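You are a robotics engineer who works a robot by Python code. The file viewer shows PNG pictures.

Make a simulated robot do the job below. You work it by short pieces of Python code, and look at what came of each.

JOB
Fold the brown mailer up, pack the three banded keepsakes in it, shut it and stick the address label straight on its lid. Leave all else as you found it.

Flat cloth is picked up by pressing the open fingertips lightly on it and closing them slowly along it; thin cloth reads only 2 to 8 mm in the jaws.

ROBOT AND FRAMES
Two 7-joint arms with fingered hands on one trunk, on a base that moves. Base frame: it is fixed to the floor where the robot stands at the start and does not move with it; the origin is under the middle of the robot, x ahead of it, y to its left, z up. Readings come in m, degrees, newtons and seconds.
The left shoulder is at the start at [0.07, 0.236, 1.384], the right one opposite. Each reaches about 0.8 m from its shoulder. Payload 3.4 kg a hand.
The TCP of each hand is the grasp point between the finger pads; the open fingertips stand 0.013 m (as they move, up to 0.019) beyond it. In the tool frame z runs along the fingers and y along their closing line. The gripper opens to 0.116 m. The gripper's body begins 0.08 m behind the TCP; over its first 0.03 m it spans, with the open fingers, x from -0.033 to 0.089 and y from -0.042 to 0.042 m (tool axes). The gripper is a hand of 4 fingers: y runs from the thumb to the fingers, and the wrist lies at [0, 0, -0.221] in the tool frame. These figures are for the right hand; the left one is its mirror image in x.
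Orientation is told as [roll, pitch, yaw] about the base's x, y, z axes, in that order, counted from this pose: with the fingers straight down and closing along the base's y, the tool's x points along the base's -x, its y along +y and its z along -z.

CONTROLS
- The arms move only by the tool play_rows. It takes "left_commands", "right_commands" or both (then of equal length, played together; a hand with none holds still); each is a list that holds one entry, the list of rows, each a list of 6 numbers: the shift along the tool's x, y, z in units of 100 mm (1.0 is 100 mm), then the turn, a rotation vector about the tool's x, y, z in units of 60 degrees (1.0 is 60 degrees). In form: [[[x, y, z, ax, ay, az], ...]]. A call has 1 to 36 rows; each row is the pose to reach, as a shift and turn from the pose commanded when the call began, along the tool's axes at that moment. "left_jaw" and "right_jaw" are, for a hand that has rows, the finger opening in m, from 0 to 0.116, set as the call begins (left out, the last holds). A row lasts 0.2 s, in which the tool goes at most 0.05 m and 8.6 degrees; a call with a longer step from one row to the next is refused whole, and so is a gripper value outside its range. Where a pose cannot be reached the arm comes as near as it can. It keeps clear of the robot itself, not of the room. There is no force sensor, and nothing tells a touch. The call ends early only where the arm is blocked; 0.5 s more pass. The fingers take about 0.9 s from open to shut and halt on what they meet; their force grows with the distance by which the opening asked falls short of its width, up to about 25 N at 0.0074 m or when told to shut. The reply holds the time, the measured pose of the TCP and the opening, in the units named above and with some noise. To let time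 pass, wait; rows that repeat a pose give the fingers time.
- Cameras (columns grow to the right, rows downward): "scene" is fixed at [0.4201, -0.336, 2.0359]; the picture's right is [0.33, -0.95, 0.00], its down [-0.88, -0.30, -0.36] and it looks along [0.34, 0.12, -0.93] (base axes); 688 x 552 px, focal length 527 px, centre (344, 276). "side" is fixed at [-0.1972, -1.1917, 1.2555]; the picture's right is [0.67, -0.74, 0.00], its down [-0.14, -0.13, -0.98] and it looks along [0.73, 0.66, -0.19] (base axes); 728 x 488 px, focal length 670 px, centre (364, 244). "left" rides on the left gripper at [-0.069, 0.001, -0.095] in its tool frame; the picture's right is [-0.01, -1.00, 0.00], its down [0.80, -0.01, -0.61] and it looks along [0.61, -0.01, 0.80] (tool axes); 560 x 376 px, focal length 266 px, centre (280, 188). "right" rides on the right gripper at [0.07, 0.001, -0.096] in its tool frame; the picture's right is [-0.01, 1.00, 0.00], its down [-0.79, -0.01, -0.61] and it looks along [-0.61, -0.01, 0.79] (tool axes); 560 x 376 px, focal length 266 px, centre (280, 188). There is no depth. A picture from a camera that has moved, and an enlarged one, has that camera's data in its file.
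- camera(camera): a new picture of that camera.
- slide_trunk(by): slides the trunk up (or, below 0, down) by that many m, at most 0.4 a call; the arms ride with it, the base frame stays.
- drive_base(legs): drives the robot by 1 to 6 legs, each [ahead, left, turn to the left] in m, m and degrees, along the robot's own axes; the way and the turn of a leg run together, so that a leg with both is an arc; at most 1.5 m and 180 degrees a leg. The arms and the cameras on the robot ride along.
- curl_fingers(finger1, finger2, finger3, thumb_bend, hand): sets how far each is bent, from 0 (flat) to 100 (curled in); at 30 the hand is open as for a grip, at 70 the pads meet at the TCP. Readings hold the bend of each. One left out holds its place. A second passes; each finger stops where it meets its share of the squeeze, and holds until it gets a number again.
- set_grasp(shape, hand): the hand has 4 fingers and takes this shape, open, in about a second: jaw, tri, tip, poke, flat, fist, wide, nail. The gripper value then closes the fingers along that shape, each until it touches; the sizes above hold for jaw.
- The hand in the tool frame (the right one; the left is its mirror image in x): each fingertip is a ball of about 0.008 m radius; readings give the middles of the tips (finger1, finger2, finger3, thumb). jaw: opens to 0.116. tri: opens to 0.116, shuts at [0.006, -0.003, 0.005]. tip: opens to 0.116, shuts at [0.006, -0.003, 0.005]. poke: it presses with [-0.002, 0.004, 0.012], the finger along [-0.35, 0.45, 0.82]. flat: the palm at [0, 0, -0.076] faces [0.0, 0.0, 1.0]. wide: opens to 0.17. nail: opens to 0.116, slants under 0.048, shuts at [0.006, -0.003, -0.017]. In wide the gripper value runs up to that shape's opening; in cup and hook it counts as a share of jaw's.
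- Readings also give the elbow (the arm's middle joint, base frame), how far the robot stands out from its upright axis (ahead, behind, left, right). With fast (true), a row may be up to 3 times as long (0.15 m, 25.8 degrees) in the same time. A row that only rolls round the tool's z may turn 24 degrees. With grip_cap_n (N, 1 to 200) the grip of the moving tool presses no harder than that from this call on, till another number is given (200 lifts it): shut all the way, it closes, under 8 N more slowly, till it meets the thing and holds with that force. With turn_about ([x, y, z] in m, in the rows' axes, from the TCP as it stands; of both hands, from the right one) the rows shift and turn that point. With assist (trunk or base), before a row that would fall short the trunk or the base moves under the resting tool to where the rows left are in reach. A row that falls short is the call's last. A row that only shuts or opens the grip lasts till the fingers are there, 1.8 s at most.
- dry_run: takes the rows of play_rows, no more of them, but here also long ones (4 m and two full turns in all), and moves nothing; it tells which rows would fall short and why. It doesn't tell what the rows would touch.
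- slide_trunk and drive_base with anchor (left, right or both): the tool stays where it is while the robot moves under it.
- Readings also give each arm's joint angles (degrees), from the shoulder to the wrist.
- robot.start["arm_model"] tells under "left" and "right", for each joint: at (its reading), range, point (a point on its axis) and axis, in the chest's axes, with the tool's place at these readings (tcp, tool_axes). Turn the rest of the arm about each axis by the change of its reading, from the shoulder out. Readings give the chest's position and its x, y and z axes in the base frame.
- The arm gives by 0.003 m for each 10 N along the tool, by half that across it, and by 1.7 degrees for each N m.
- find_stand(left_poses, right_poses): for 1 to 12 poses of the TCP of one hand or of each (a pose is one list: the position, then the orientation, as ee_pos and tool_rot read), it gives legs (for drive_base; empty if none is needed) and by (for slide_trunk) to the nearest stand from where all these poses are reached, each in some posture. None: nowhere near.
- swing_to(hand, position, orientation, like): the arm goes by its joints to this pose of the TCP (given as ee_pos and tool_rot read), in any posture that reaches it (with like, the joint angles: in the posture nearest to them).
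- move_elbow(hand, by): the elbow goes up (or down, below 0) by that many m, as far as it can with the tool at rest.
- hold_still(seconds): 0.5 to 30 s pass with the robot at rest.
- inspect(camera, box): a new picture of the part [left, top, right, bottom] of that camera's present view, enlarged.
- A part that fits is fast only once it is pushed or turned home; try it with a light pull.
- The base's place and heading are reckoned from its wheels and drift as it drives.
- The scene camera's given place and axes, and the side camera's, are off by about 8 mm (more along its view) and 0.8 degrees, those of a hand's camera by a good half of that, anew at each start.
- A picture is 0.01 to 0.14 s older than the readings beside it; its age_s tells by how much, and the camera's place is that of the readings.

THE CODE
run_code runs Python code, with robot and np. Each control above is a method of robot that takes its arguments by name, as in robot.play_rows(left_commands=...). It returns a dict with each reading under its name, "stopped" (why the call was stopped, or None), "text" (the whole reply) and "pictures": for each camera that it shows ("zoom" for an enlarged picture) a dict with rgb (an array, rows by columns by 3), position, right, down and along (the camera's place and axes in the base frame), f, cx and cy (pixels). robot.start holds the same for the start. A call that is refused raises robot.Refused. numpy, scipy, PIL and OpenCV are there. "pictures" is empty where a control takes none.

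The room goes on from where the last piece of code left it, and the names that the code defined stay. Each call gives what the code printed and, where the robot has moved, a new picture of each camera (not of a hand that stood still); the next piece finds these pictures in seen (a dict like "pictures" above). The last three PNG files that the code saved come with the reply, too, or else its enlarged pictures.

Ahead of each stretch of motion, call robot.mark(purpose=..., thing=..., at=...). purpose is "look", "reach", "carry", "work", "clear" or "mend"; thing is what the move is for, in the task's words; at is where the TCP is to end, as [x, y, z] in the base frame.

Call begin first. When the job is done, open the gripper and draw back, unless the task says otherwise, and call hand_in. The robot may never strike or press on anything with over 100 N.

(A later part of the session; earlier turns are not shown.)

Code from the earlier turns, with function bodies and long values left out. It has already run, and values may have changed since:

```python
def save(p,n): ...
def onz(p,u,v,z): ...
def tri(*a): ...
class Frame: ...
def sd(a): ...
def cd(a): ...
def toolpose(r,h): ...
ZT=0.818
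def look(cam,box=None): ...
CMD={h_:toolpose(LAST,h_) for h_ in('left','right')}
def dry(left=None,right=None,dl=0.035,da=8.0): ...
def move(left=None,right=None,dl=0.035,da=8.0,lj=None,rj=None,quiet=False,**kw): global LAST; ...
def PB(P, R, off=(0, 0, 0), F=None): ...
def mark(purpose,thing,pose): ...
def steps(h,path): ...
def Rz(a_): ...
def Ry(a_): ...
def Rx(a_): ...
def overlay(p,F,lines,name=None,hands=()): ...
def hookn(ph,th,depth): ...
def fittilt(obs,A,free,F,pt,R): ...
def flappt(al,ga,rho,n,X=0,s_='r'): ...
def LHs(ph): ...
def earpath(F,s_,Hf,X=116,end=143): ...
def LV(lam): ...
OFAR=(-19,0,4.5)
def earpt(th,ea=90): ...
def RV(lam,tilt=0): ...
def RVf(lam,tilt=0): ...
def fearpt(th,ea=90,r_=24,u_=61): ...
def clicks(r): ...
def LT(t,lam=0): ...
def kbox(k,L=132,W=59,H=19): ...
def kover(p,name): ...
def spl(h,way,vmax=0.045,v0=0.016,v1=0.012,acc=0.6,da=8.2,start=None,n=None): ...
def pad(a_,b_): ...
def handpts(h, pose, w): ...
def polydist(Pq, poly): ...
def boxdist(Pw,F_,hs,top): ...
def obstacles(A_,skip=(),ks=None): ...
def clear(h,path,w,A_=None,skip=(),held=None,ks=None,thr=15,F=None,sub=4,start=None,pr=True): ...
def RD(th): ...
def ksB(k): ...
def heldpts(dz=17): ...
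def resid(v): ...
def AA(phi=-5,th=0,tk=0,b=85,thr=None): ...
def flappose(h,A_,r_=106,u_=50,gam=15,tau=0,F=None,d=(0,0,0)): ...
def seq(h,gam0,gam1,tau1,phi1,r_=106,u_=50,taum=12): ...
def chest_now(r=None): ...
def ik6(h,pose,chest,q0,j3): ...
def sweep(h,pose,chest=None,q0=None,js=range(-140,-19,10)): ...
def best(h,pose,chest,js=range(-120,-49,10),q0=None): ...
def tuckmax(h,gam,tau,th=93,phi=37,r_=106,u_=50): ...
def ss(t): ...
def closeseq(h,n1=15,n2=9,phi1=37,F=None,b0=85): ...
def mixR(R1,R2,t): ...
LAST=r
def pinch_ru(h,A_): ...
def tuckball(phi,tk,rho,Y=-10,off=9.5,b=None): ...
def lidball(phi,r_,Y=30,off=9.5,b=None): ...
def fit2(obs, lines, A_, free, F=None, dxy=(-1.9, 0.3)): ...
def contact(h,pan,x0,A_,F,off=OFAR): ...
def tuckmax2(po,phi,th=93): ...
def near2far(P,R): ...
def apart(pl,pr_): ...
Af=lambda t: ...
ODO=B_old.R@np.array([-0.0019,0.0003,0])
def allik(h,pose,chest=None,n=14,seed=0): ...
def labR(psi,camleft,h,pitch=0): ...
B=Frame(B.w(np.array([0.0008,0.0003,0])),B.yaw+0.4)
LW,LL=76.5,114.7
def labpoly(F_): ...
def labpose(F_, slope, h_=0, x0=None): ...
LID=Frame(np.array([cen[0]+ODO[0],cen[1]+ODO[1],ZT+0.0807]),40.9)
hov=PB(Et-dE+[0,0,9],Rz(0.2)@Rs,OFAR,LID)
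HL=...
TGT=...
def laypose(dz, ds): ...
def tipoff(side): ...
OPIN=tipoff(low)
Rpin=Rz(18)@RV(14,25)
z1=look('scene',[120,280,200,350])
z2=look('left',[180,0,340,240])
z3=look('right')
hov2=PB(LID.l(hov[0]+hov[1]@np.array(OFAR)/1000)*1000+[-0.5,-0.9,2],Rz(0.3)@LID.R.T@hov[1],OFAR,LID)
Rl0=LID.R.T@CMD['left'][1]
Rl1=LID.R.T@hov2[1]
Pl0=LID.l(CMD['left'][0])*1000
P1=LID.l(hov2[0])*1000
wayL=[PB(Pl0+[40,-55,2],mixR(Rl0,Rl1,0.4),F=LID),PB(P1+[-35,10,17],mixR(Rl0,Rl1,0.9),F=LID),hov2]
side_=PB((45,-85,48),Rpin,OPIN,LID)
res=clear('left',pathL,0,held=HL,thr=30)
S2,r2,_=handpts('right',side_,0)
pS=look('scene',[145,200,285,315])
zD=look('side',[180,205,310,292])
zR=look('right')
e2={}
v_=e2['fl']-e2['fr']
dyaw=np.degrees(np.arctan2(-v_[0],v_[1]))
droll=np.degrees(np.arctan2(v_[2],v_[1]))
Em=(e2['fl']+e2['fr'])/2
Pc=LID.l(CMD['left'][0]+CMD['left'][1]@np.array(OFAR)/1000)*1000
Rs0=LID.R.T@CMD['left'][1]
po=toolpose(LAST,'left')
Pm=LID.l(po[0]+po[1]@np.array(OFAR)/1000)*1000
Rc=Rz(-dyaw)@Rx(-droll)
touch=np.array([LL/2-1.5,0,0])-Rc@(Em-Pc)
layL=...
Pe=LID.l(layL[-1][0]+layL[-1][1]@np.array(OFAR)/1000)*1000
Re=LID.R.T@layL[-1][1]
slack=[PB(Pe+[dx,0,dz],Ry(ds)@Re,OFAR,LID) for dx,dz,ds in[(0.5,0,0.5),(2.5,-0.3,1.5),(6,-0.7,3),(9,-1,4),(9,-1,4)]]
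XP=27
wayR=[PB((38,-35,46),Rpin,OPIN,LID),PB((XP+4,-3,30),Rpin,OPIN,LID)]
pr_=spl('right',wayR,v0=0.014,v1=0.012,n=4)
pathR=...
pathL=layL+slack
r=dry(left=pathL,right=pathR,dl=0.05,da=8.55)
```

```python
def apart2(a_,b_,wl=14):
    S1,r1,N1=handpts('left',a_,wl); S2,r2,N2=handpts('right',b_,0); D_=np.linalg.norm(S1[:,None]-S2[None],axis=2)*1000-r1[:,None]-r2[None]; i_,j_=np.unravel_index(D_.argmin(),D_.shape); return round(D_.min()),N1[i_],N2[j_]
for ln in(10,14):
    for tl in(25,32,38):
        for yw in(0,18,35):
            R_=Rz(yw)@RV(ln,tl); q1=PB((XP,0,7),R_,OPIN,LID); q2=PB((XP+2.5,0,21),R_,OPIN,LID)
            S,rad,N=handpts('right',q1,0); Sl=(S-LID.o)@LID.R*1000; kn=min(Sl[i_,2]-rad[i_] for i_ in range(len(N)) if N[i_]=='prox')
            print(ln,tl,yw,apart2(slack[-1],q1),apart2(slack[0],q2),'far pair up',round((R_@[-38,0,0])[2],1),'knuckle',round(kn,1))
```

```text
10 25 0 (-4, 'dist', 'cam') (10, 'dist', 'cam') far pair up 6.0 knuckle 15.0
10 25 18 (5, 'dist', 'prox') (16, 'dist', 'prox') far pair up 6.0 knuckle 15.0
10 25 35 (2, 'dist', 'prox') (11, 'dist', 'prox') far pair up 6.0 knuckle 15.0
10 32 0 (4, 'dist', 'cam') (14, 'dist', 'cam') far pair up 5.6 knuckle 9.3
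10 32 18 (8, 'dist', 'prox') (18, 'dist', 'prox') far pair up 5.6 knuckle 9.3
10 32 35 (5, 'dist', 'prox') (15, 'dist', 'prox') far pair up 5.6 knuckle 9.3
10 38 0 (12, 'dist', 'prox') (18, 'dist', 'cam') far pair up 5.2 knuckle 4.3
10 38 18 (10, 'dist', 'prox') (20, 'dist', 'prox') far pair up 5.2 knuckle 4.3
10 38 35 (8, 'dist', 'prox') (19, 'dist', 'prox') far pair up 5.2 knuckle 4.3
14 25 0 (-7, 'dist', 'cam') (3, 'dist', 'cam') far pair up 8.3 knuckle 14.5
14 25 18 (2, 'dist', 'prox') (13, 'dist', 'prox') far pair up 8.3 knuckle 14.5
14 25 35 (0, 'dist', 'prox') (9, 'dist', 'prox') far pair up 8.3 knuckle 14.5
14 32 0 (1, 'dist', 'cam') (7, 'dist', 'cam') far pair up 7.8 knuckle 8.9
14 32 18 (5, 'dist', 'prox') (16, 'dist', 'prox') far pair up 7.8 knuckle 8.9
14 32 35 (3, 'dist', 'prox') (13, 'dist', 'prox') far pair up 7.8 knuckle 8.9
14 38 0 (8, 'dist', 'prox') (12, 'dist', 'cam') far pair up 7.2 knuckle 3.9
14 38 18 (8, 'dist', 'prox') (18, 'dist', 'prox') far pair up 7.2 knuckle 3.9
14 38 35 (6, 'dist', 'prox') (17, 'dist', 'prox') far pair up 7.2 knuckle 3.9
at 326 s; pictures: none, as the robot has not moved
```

```python
Rpin=Rz(14)@RV(11,31); XP=31; YP=-5
slack=[PB(Pe+[dx,0,dz],Ry(ds)@Re,OFAR,LID) for dx,dz,ds in[(0.5,0,0.3),(2,-0.5,0.8),(4.5,-1,1.5),(7,-1.5,2),(7,-1.5,2)]]
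Rr0=LID.R.T@CMD['right'][1]
pr_=spl('right',[PB((40,-38,44),mixR(Rr0,Rpin,0.6),OPIN,LID),PB((XP+4,YP-3,29),Rpin,OPIN,LID)],v0=0.014,v1=0.012,n=4)
pathR=[CMD['right']]*(len(layL)-len(pr_))+pr_+[PB((XP+dx,YP,z_),Rpin,OPIN,LID) for dx,z_ in[(2.5,20),(1.2,13.5),(0.3,8),(0,3.5),(0,1.5)]]
pathL=layL+slack
ap=apart(pathL,pathR); print(len(pathL),len(pathR),steps('left',pathL),steps('right',pathR),'apart',ap,apart2(pathL[-1],pathR[-3]))
r=dry(left=pathL,right=pathR,dl=0.05,da=8.55); assert 'every row' in r['text'] and ap>12
mark('mend','address label',pathL[-1])
r=move(left=pathL,right=pathR,dl=0.05,da=8.55)
pS=look('scene',[145,200,285,315]); overlay(pS,LID,TGT,'s1.png'); zD=look('side',[180,205,310,292]); overlay(zD,LID,TGT,'s2.png'); zR=look('right'); overlay(zR,LID,TGT,'r1.png')
```

```text
11 11 (np.float64(0.0059), np.float64(2.0)) (np.float64(0.0269), np.float64(2.5)) apart 17 (15, 'dist', 'prox')
11 rows: every row is in reach
left fingertips at the last pose, as now bent (base frame): [[0.765, 0.096, 0.941], [0.752, 0.069, 0.964], [0.755, 0.073, 0.972], [0.769, 0.1, 0.949]]
right fingertips at the last pose, as now bent (base frame): [[0.806, 0.143, 0.908], [0.832, 0.17, 0.913], [0.838, 0.165, 0.909], [0.812, 0.138, 0.904]]
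t 329.0 stopped None
left B [-39.2  -6.6 140.9] err(B) [-2.1 -1.1  2. ] aerr [-0.4 -0.1  0.1] open 0.0018 q [52, 24, -70, 77, -44, 33, -51] elb [0.281, 0.2158, 1.043]
right B [53.1  1.8 95.4] err(B) [-1.4  1.1  3.2] aerr [0.4 0.1 0.1] open 0.0 q [66, 25, -61, 56, -90, 74, 104] elb [0.7598, -0.229, 1.1025]
at 329 s; pictures: scene, right, left, side, s1.png, s2.png, r1.png
```

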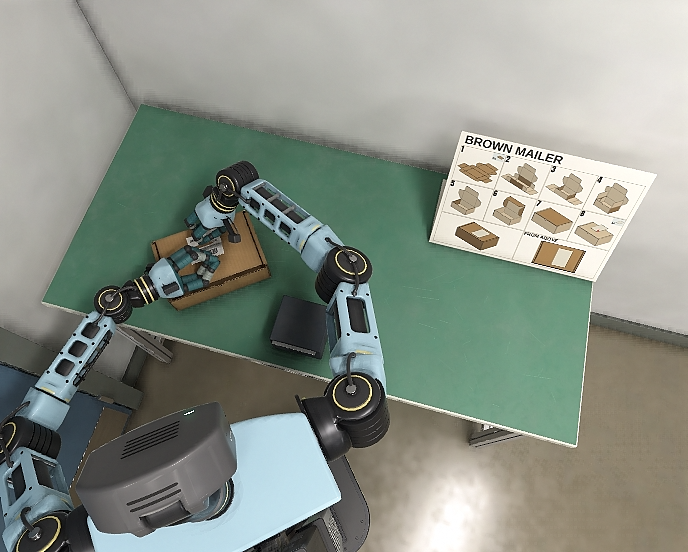

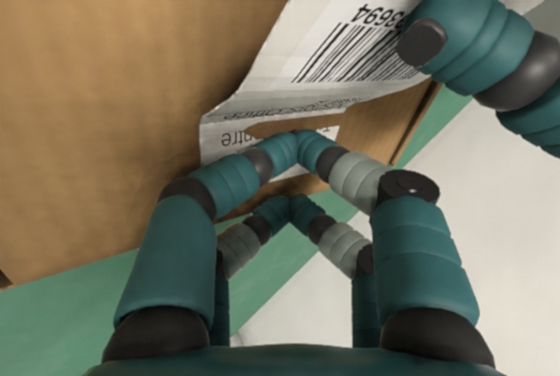

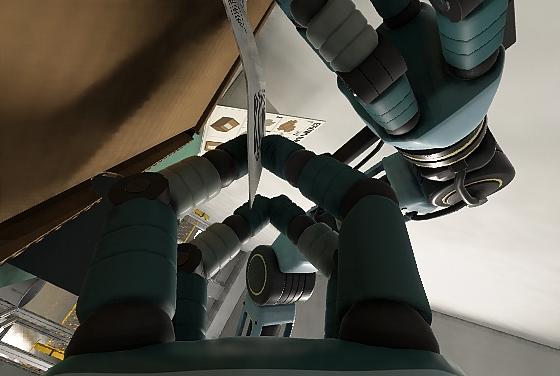

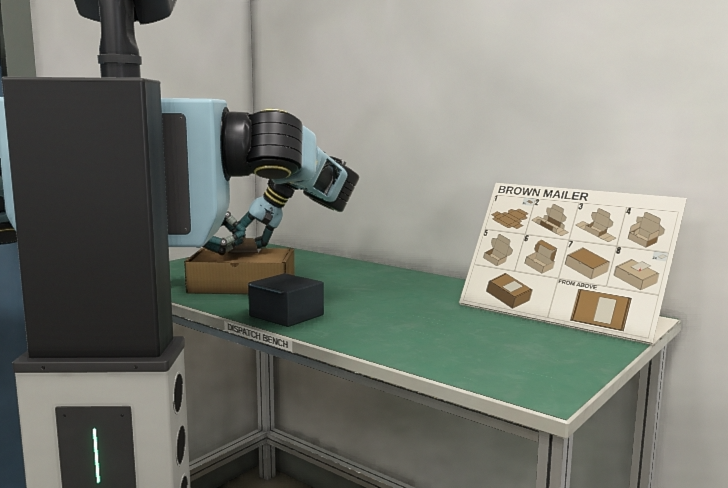

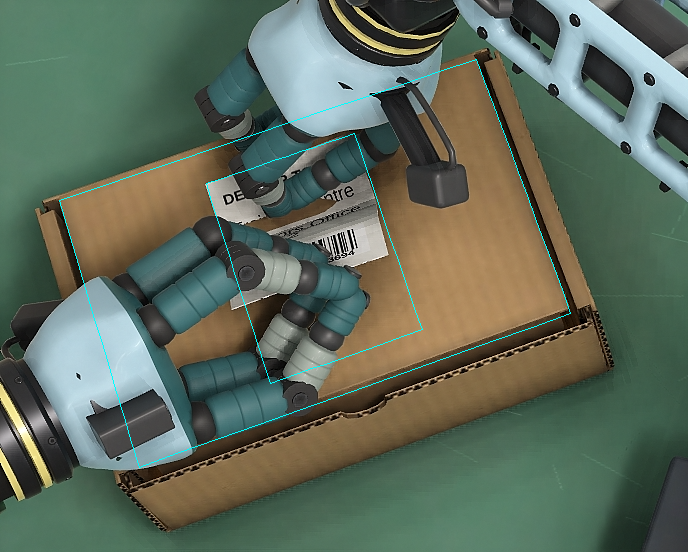

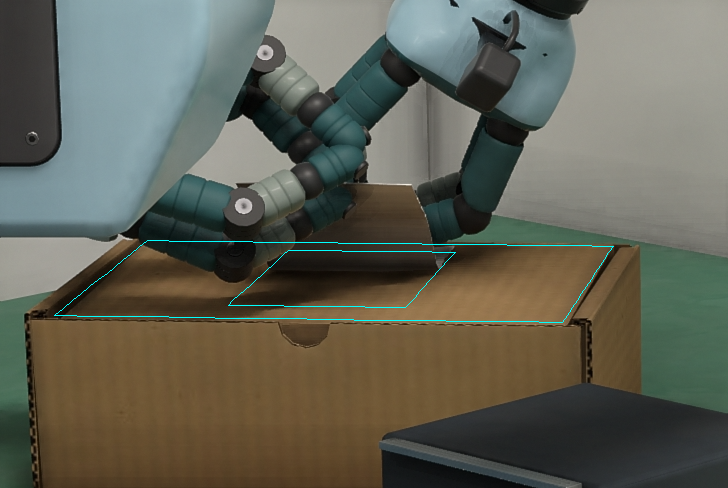

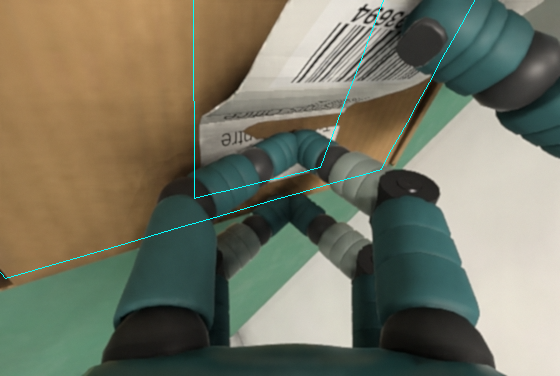

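```python
Pc=LID.l(CMD['left'][0])*1000; Rs=LID.R.T@CMD['left'][1]
pathL=[PB(Pc+d_,Rs,F=LID) for d_ in([0,0,1.5],[-4,0,2],[-10,0,2],[-16,0,2],[-22,0,2])]
res=clear('left',pathL,14,thr=15); assert all(v[0]>0.3 for v in res.values())
mark('clear','address label',pathL[-1])
r=move(left=pathL,dl=0.05,da=8.55,lj=0.014)
pS=look('scene',[145,200,285,315]); overlay(pS,LID,TGT,'s1.png'); zD=look('side',[180,205,310,292]); save(zD,'s2.png'); zR=look('right'); overlay(zR,LID,TGT,'r1.png')
```

```text
left 5 rows; close: {'f': (9.9, 'prox', 5.0), 'lid': (2.6, 'prox', 0.25), 'tuck': (3.7, 'prox', 4.0)}
t 330.5 stopped None
left B [-60.4  -6.7 142.9] err(B) [-1.3 -1.1  2. ] aerr [-0.3 -0.3  0.1] open 0.0165 q [51, 27, -72, 84, -45, 29, -49] elb [0.2645, 0.2171, 1.0415]
right B [54.1  0.3 95. ] err(B) [-0.4 -0.3  2.8] aerr [0.4 0.3 0.2] open 0.0 q [66, 25, -61, 56, -90, 74, 104] elb [0.7601, -0.2268, 1.1049]
at 331 s; pictures: scene, left, side, s1.png, s2.png, r1.png
```

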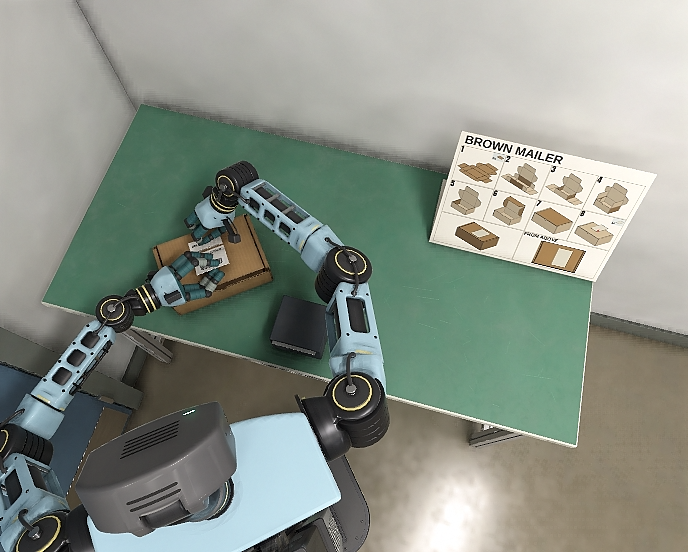

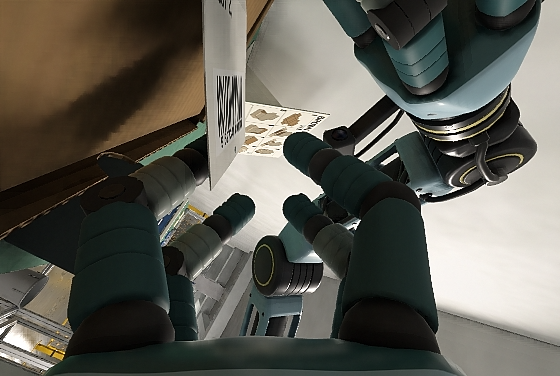

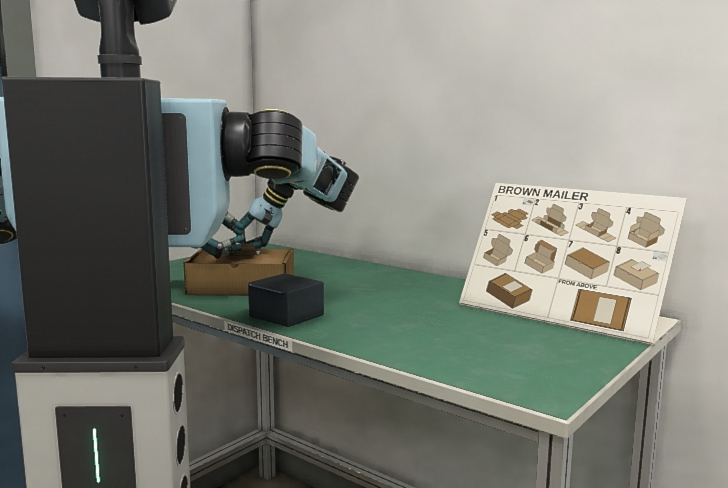

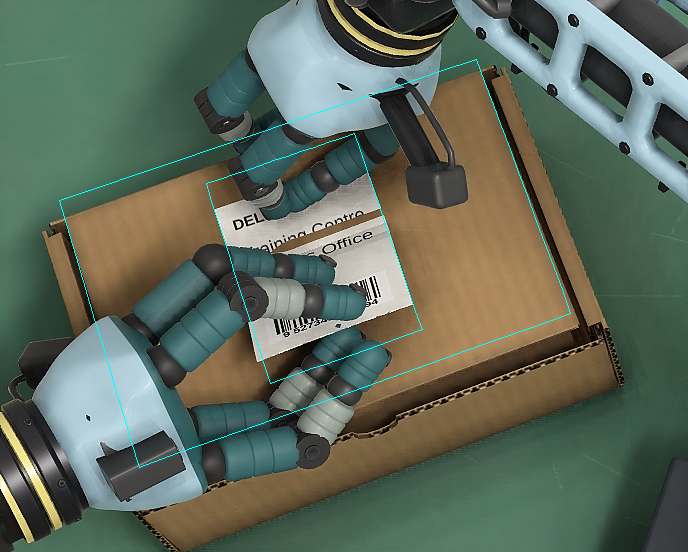

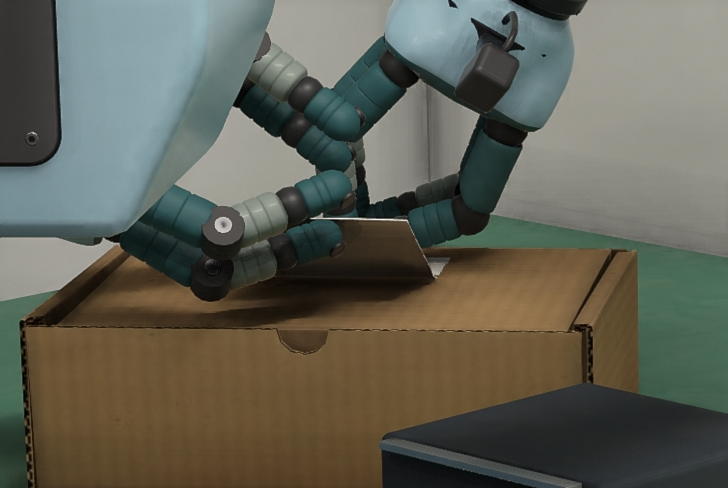

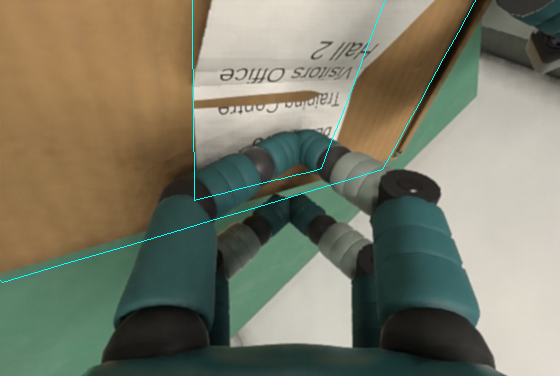

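```python
print(LAST['left_fingertips'],LAST['left_bend'],LAST['right_fingertips'])
z1=look('left',[150,40,330,240]); save(z1,'l1.png')
z2=look('side',[215,225,275,265]); save(z2,'s2.png')
z3=look('scene',[175,235,245,295]); save(z3,'s1.png')
print(LAST['text'][:400])
```

```text
[[-0.0185, 0.0239, 0.0057], [0.0196, 0.0156, 0.0047], [0.0186, -0.015, 0.0053], [-0.0176, -0.0154, 0.0033]] [60.0, 65.0, 65.0, 65.0] [[0.0193, 0.0086, 0.0043], [-0.019, 0.0051, 0.0035], [-0.0196, -0.0038, 0.0029], [0.0192, -0.0003, 0.0024]]
t: 330.5
left_ee_pos: [0.7419, 0.0715, 0.9609]
left_tool_rot: [-78.2, 32.9, 59.8]
left_opening: 0.0165
left_shape: wide
left_bend: [60.0, 65.0, 65.0, 65.0]
left_fingertips: [[-0.0185, 0.0239, 0.0057], [0.0196, 0.0156, 0.0047], [0.0186, -0.015, 0.0053], [-0.0176, -0.0154, 0.0033]]
left_joint angles: [51.0, 27.4, -71.9, 84.4, -45.1, 28.7, -49.1]
left_elbow: [0.2645, 0.2171, 1.0415]
right_ee_pos: [0.
at 331 s; pictures: l1.png, s2.png, s1.png
```

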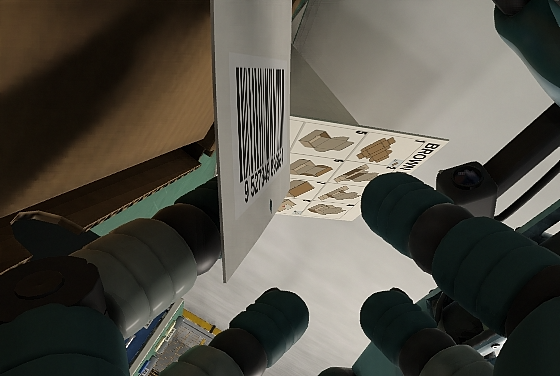

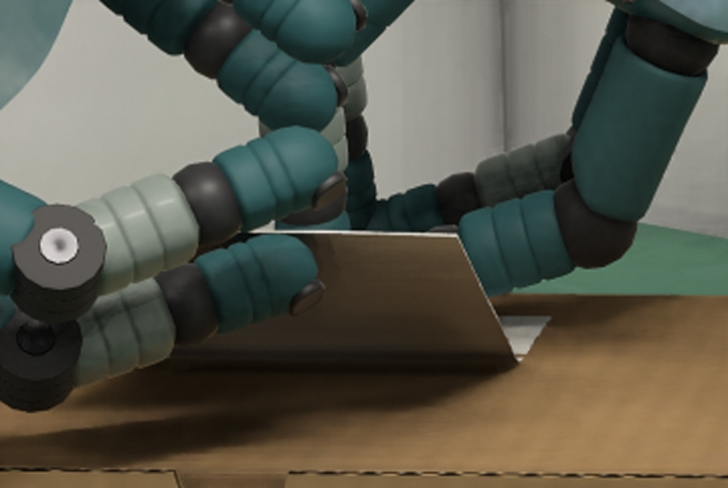

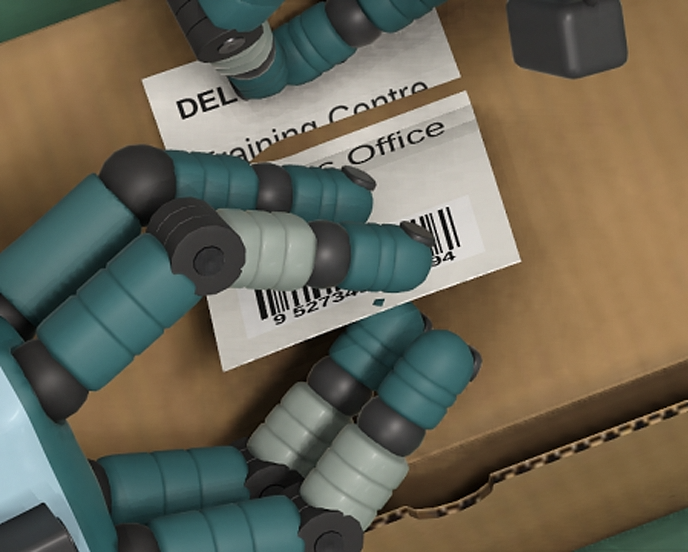

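```python
B=Frame(B.w(np.array([-0.013,0,0])),B.yaw)
Pc=LID.l(CMD['left'][0])*1000; Rs=LID.R.T@CMD['left'][1]; print(np.round(Rs.T,2))
WO=62
tgt=Pc-Rs[:,1]*19+3*np.array([cd(31),0,-sd(31)])
pathL=[PB(Pc+(tgt-Pc)*t_,Rs,F=LID) for t_ in(0.55,1,1)]
print(apart2(pathL[-1],toolpose(LAST,'right'),WO)); clear('left',pathL[-1:],WO,start=pathL[-1],thr=15)
for w_ in(50,62,80): print(w_,apart2(PB(Pc-Rs[:,1]*(w_/2-12)+[2.5,0,-1.5],Rs,F=LID),toolpose(LAST,'right'),w_))
```

```text
[[-0.79 -0.27  0.55]
 [-0.57  0.03 -0.82]
 [ 0.21 -0.96 -0.18]]
(14, 'dist', 'palm')
left 1 rows; close: {'lid': (9.8, 'prox', 0.25), 'tuck': (12.9, 'prox', 0.25)}
50 (21, 'dist', 'prox')
62 (14, 'dist', 'palm')
80 (6, 'dist', 'palm')
at 331 s; pictures: none, as the robot has not moved
```

```python
mark('mend','address label',pathL[-1])
r=move(left=pathL,dl=0.05,da=8.55,lj=WO/1000)
print(r['left_fingertips'],r['left_bend'])
z2=look('side',[195,215,295,282]); save(z2,'s2.png')
z3=look('scene',[150,205,290,320]); save(z3,'s1.png')
```

```text
t 332.6 stopped None
left B [-33.2  -6.6 156.2] err(B) [-0.6 -0.6  1.3] aerr [-0.4 -0.1  0.1] open 0.0617 q [53, 26, -72, 82, -45, 30, -48] elb [0.2747, 0.2177, 1.0514]
right B [67.1  0.3 95. ] err(B) [-0.4 -0.3  2.8] aerr [0.4 0.2 0.2] open 0.0 q [66, 25, -61, 55, -90, 74, 104] elb [0.7573, -0.2254, 1.1044]
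[[-0.0191, 0.0392, 0.0047], [0.0192, 0.0386, 0.0053], [0.0193, -0.0392, 0.0051], [-0.0184, -0.0393, 0.004]] [48.0, 49.0, 49.0, 49.0]
at 333 s; pictures: scene, left, side, s2.png, s1.png
```

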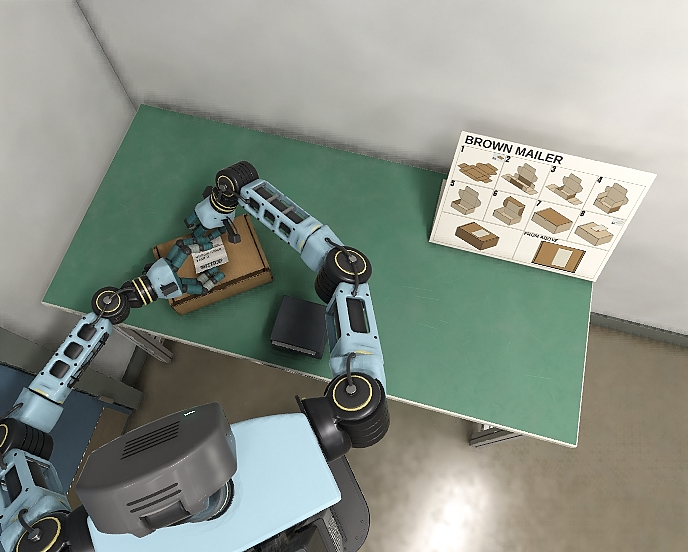

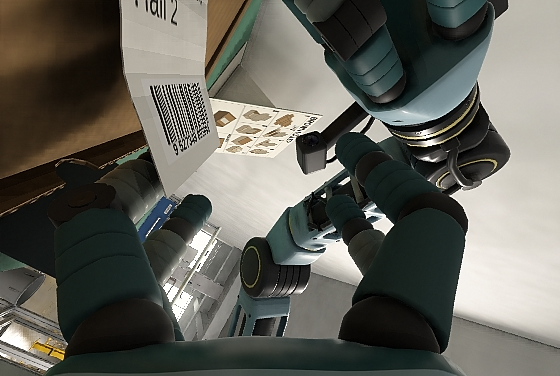

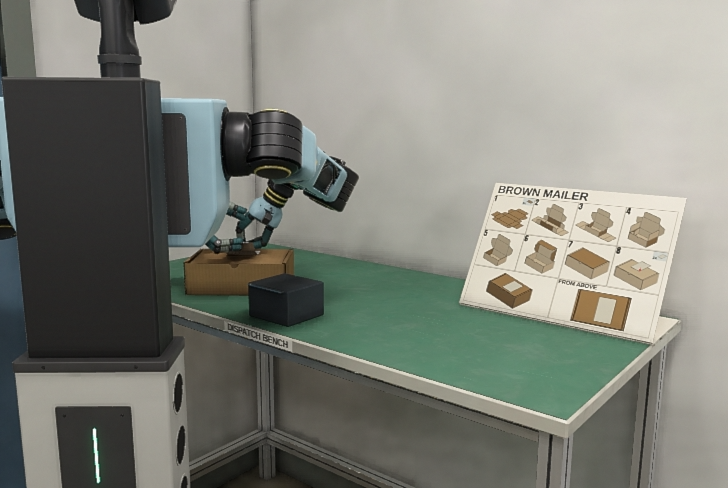

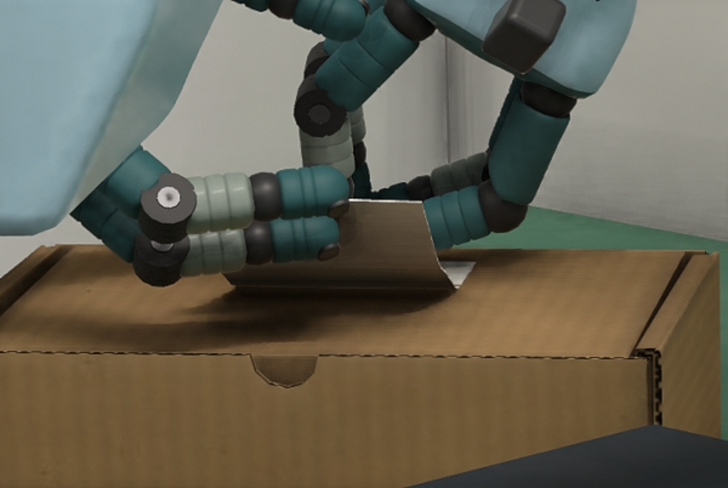

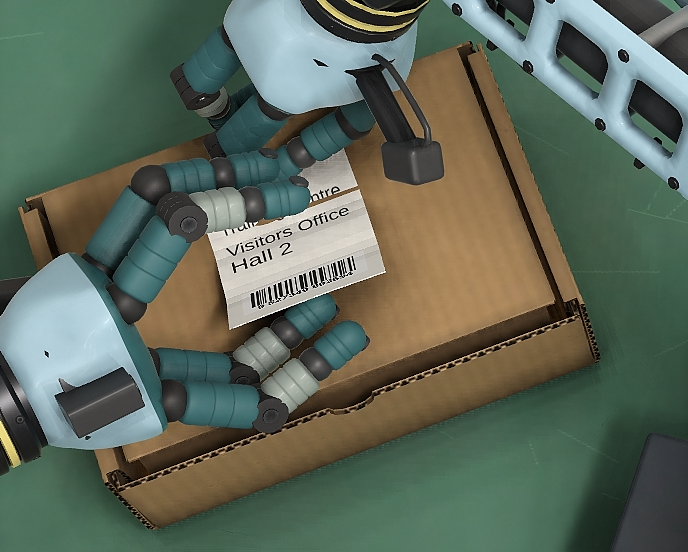

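```python
Pc=LID.l(CMD['left'][0])*1000
pathL=[PB(Pc+d_,Rs,F=LID) for d_ in([-5,0,-1],[-10,0,-1.5],[-15,0,-2])]
res=clear('left',pathL,WO,thr=15); assert all(v[0]>3 for v in res.values())
mark('clear','address label',pathL[-1])
r=move(left=pathL,dl=0.05,da=8.55)
print(r['left_fingertips'],r['left_bend'])
z2=look('side',[195,215,295,282]); save(z2,'s2.png')
z3=look('scene',[150,205,290,320]); save(z3,'s1.png')
```

```text
left 3 rows; close: {'f': (14.8, 'prox', 3.0), 'lid': (7.5, 'prox', 3.0), 'tuck': (7.5, 'prox', 3.0)}
t 333.7 stopped None
left B [-48.9  -7.3 155.1] err(B) [-1.3 -1.1  2.2] aerr [-0.4 -0.1  0.2] open 0.0617 q [54, 28, -74, 86, -43, 27, -48] elb [0.2657, 0.2276, 1.0505]
right B [67.1  0.3 95. ] err(B) [-0.4 -0.3  2.8] aerr [0.4 0.2 0.2] open 0.0 q [66, 25, -61, 56, -90, 74, 104] elb [0.7575, -0.2262, 1.1006]
[[-0.0191, 0.0392, 0.0047], [0.0192, 0.0386, 0.0053], [0.0193, -0.0392, 0.0051], [-0.0184, -0.0393, 0.004]] [48.0, 49.0, 49.0, 49.0]
at 334 s; pictures: scene, left, side, s2.png, s1.png
```

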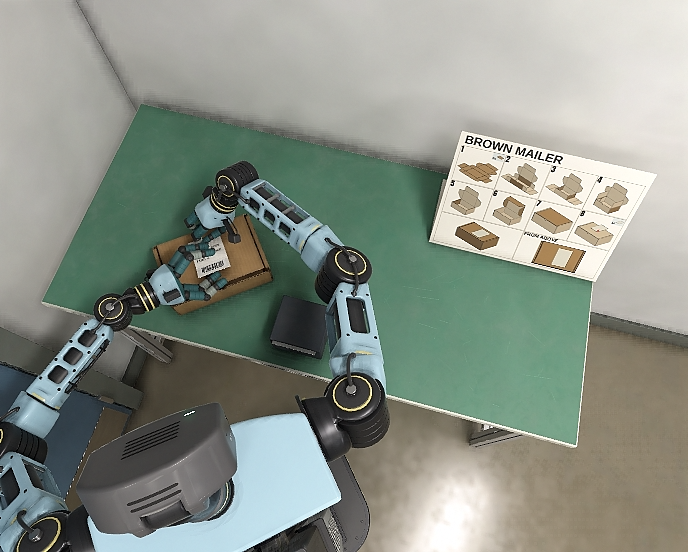

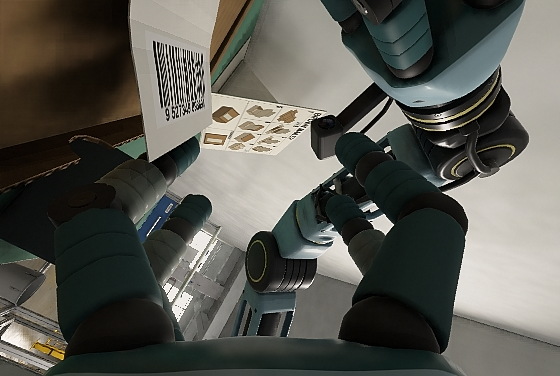

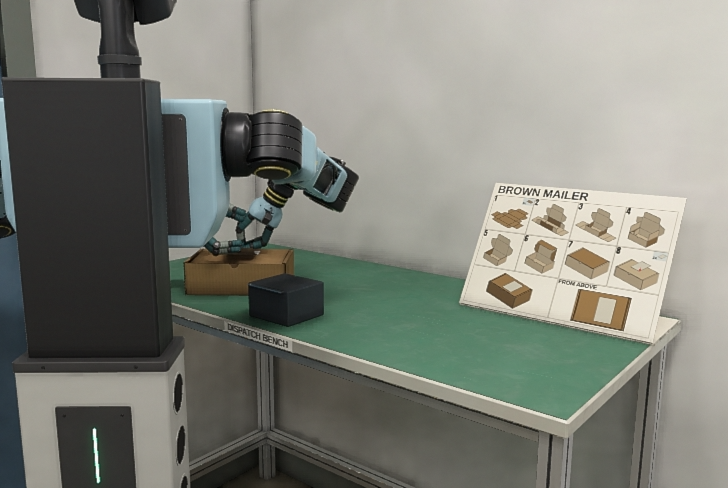

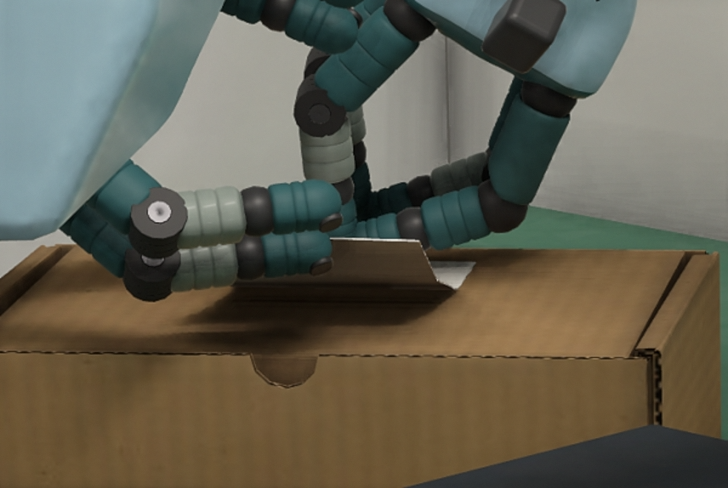

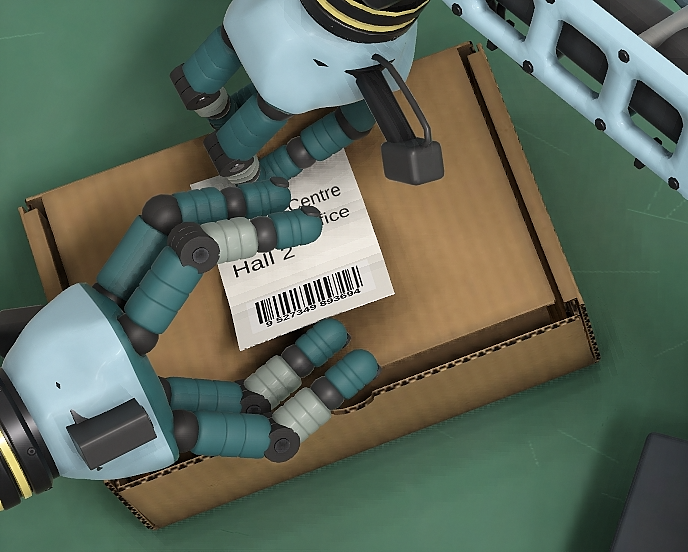

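```python
lc={k:onz(z3,*uv,ZT+z_) for k,(uv,z_) in {'bl':((42,197),0.0805),'br':((461,46),0.0805),'fr':((555,305),0.079),'fl':((127,462),0.079)}.items()}
ex=(lc['bl']+lc['br']-lc['fl']-lc['fr'])/2; ey=(lc['bl']+lc['fl']-lc['br']-lc['fr'])/2; cen=sum(lc.values())/4
yw=np.degrees(np.arctan2(ey[1],ey[0]))-90; print(cen,np.linalg.norm(ex),np.linalg.norm(ey),np.degrees(np.arctan2(ex[1],ex[0])),yw,LID.l(cen+ODO)*1000)
LID0=LID; LID=Frame(np.array([cen[0]+ODO[0],cen[1]+ODO[1],ZT+0.0807]),yw); B=Frame(LID.w(np.array([-0.0045,0,-0.0807])),yw)
print('label far-left corner',LID.l(onz(z3,191,184,ZT+0.081)+ODO)*1000,'right edge',LID.l(onz(z3,347,155,ZT+0.081)+ODO)*1000,LID.l(onz(z3,361,195,ZT+0.081)+ODO)*1000)
Rv=RV(0); Rr0=LID.R.T@CMD['right'][1]; Pr0=LID.l(CMD['right'][0])*1000; print(Pr0)
def dab(x_,z_): return PB((x_,0,z_+4.5+x_*0.015-1),Rv,F=LID)
pr_=spl('right',[PB(Pr0+[-2,0,17],mixR(Rr0,Rv,0.12),F=LID),PB((45,1,36),mixR(Rr0,Rv,0.7),F=LID),dab(29,22)],v0=0.012,v1=0.010,da=7)
pathR=[CMD['right']]*2+pr_+[dab(28,11),dab(28,4),dab(28,2),dab(28,2),dab(26,14),dab(10,27),dab(-6,24),dab(-8,12),dab(-8,4),dab(-8,2),dab(-8,2),dab(-10,14),dab(-24,20),dab(-29,12),dab(-29,4),dab(-29,2),dab(-29,2)]
Pc=LID.l(CMD['left'][0])*1000; Rs=LID.R.T@CMD['left'][1]
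pl_=spl('left',[PB(Pc+[-30,6,8],Rs,F=LID),PB(Pc+[-75,60,30],Rs,F=LID),PB(Pc+[-105,150,50],Ry(-10)@Rs,F=LID)],v0=0.016,v1=0.014,vmax=0.042)
pathL=pl_+[pl_[-1]]*(len(pathR)-len(pl_))
print(len(pathR),steps('right',pathR),steps('left',pathL),'apart',min(apart2(a_,b_,WO)[0] for a_,b_ in zip(pathL,pathR)))
clear('left',pl_,WO,thr=20); clear('right',pr_[1:],40,start=pr_[0],thr=20)
r=dry(left=pathL,right=pathR,dl=0.05,da=8.55)
```

```text
[0.7817 0.1127 0.8977] 0.1506077218322148 0.21680099037845593 41.205099875333055 41.79783278281744 [-11.7574  -1.3091  -0.95  ]
label far-left corner [53.2272 38.4184  0.3   ] right edge [ 39.0627 -37.8811   0.3   ] [ 15.4537 -37.5706   0.3   ]
[59.7965  0.6475 11.4842]
25 (np.float64(0.0205), np.float64(6.5)) (np.float64(0.0373), np.float64(3.8)) apart 39
left 7 rows; close: {'f': (13.9, 'prox', 0.25), 'lid': (10.2, 'prox', 0.25), 'tuck': (10.2, 'prox', 0.25)}
right 5 rows; close: {'b': (5.8, 'dist', 0.25), 'lid': (-2.0, 'dist', 0.25)}
25 rows: every row is in reach
left fingertips at the last pose, as now bent (base frame): [[0.563, 0.115, 0.977], [0.545, 0.085, 0.993], [0.571, 0.105, 1.063], [0.588, 0.135, 1.049]]
right fingertips at the last pose, as now bent (base frame): [[0.739, 0.085, 0.899], [0.769, 0.108, 0.9], [0.775, 0.102, 0.901], [0.744, 0.079, 0.902]]
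at 334 s; pictures: scene, side
```

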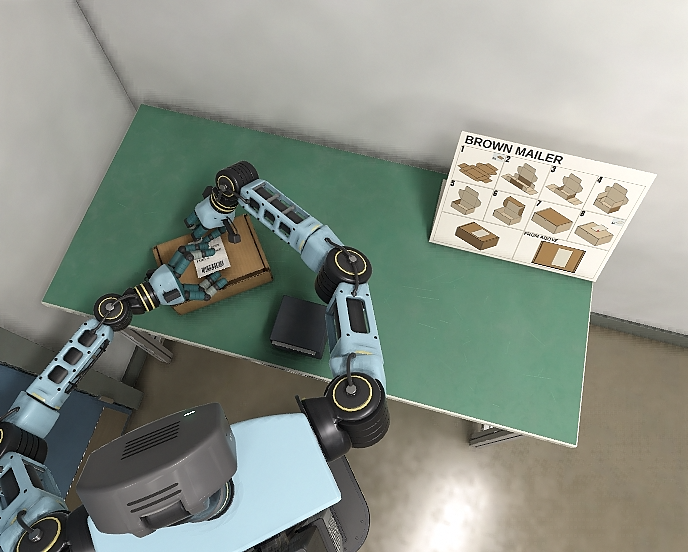

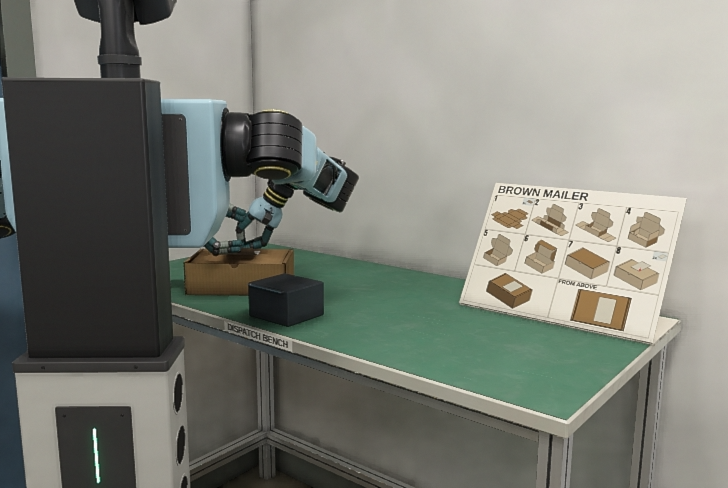

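```python
pr_=spl('right',[PB(Pr0+[-2,0,17],mixR(Rr0,Rv,0.12),F=LID),PB((43,1,36),mixR(Rr0,Rv,0.7),F=LID),dab(26,28)],v0=0.012,v1=0.012,da=7)
pathR=[CMD['right']]*(len(pl_)-len(pr_))+pr_; print(len(pathR),len(pl_),min(apart2(a_,b_,WO)[0] for a_,b_ in zip(pl_,pathR)))
mark('clear','address label',pl_[-1])
r=move(left=pl_,right=pathR,dl=0.05,da=8.55)
pathR=[dab(25,21),dab(24,12),dab(24,4.5),dab(24,2),dab(24,2),dab(22,14),dab(6,27),dab(-10,24),dab(-12,12),dab(-12,4.5),dab(-12,2),dab(-12,2),dab(-14,14),dab(-28,20),dab(-33,12),dab(-33,4.5),dab(-33,2),dab(-33,2)]
r=dry(right=pathR,dl=0.05,da=8.55); assert 'every row' in r['text']
mark('work','address label',pathR[-1])
r=move(right=pathR,dl=0.05,da=8.55,rj=0.036)
print(r['right_fingertips'])
z2=look('side',[180,205,310,292]); save(z2,'s2.png')
zR=look('right'); overlay(zR,LID,TGT,'r1.png')
```

```text
7 7 39
t 336.1 stopped None
left B [-156.5  147.8  202.1] err(B) [-0.6  1.6 -0.8] aerr [-0.4  0.3  0.1] open 0.0617 q [34, 67, -56, 121, -32, 31, -65] elb [0.0802, 0.2346, 1.0971]
right B [ 30.1   1.2 113.7] err(B) [-0.4  1.2  1.1] aerr [0.2 0.1 0.1] open 0.0 q [78, 15, -76, 57, -105, 93, 133] elb [0.7454, -0.1767, 1.1453]
18 rows: every row is in reach
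right fingertips at the last pose, as now bent (base frame): [[0.736, 0.083, 0.899], [0.766, 0.106, 0.9], [0.772, 0.099, 0.901], [0.742, 0.076, 0.901]]
t 339.9 stopped None
left B [-158.4  146.4  203.4] err(B) [-2.5  0.2  0.5] aerr [-0.4  0.1  0. ] open 0.0617 q [34, 67, -56, 121, -32, 31, -65] elb [0.0816, 0.234, 1.0985]
right B [-28.7   2.9  93. ] err(B) [-0.2  2.9  7.3] aerr [ 0.4 -0.6  0.1] open 0.0373 q [73, 25, -77, 80, -107, 92, 146] elb [0.7664, -0.2199, 1.1259]
[[0.019, 0.0262, 0.0037], [-0.0191, 0.0247, 0.0037], [-0.0192, -0.0259, 0.0041], [0.0193, -0.0256, 0.0038]]
at 340 s; pictures: scene, right, left, side, s2.png, r1.png
```

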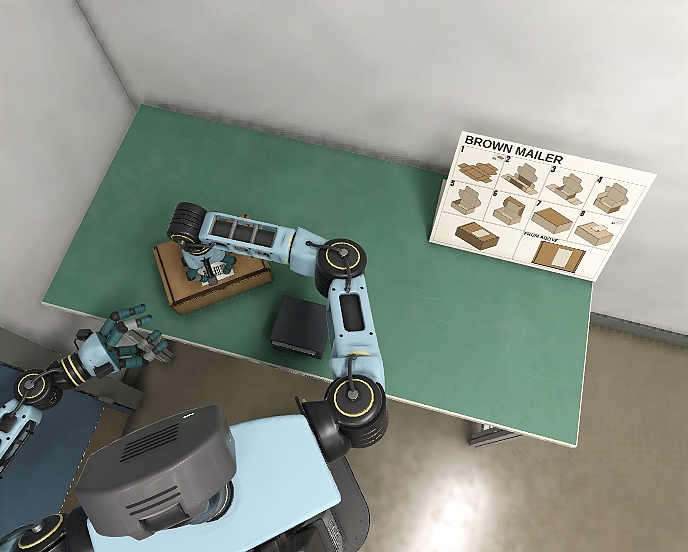

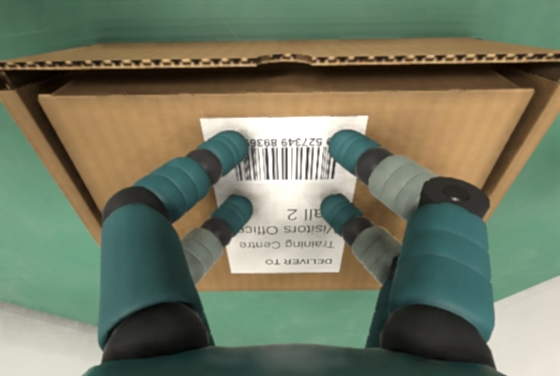

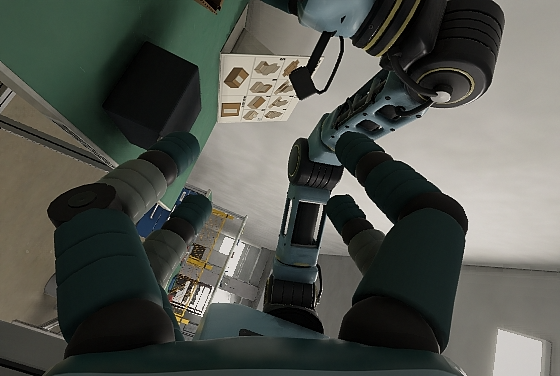

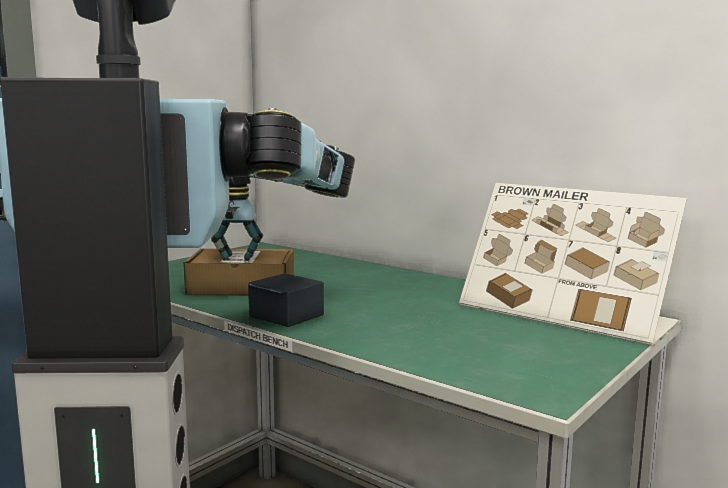

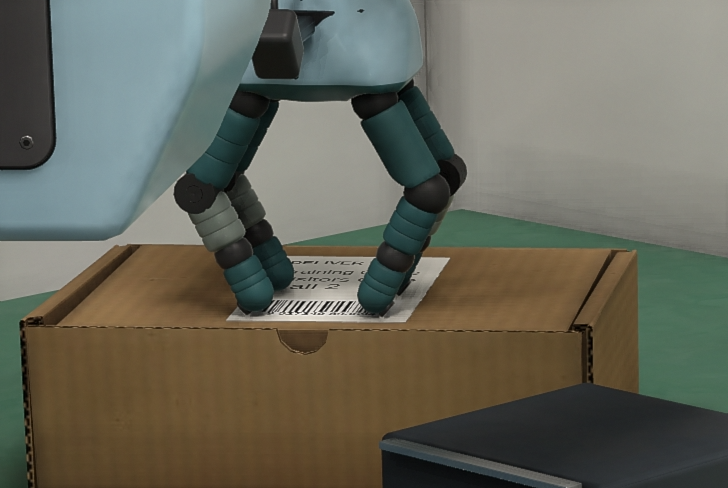

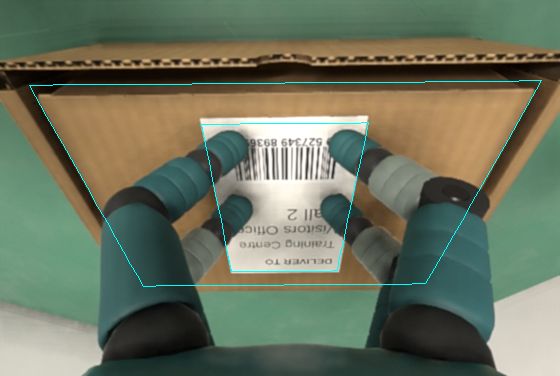

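```python
endR=PB((-50,-200,110),RV(12,8),F=LID)
mark('clear','address label',endR)
r=move(right=[dab(-33,14),dab(-34,34)],dl=0.05,da=8.55,quiet=True)
pathR=spl('right',[PB((-38,-50,75),RV(4,3),F=LID),endR],v0=0.02,v1=0.014,vmax=0.042)
res=clear('right',pathR,80,thr=20); r=dry(right=pathR,dl=0.05,da=8.55); assert 'every row' in r['text'] and all(v[0]>10 for v in res.values())
r=move(right=pathR,dl=0.05,da=8.55,rj=0.08)
pS=look('scene',[145,203,285,318]); save(pS,'s1.png'); zD=look('side',[178,230,302,305]); save(zD,'s2.png'); zR=look('right',[290,0,560,220]); save(zR,'r1.png')
```

```text
right 7 rows; close: {}
7 rows: every row is in reach
right fingertips at the last pose, as now bent (base frame): [[0.845, -0.063, 1.004], [0.874, -0.039, 1.011], [0.908, -0.077, 1.004], [0.88, -0.101, 0.997]]
t 342.8 stopped None
left B [-157.1  145.3  203.4] err(B) [-1.2 -0.9  0.5] aerr [-0.2  0.1 -0.1] open 0.0617 q [34, 67, -56, 121, -32, 30, -65] elb [0.0804, 0.2341, 1.0956]
right B [ -46.1 -198.5  190.5] err(B) [-0.6  1.5 -0.2] aerr [0.2 0.1 0.2] open 0.0788 q [71, 68, -62, 105, -96, 87, 129] elb [0.7847, -0.4166, 1.1658]
at 343 s; pictures: scene, right, side, s1.png, s2.png, r1.png
```

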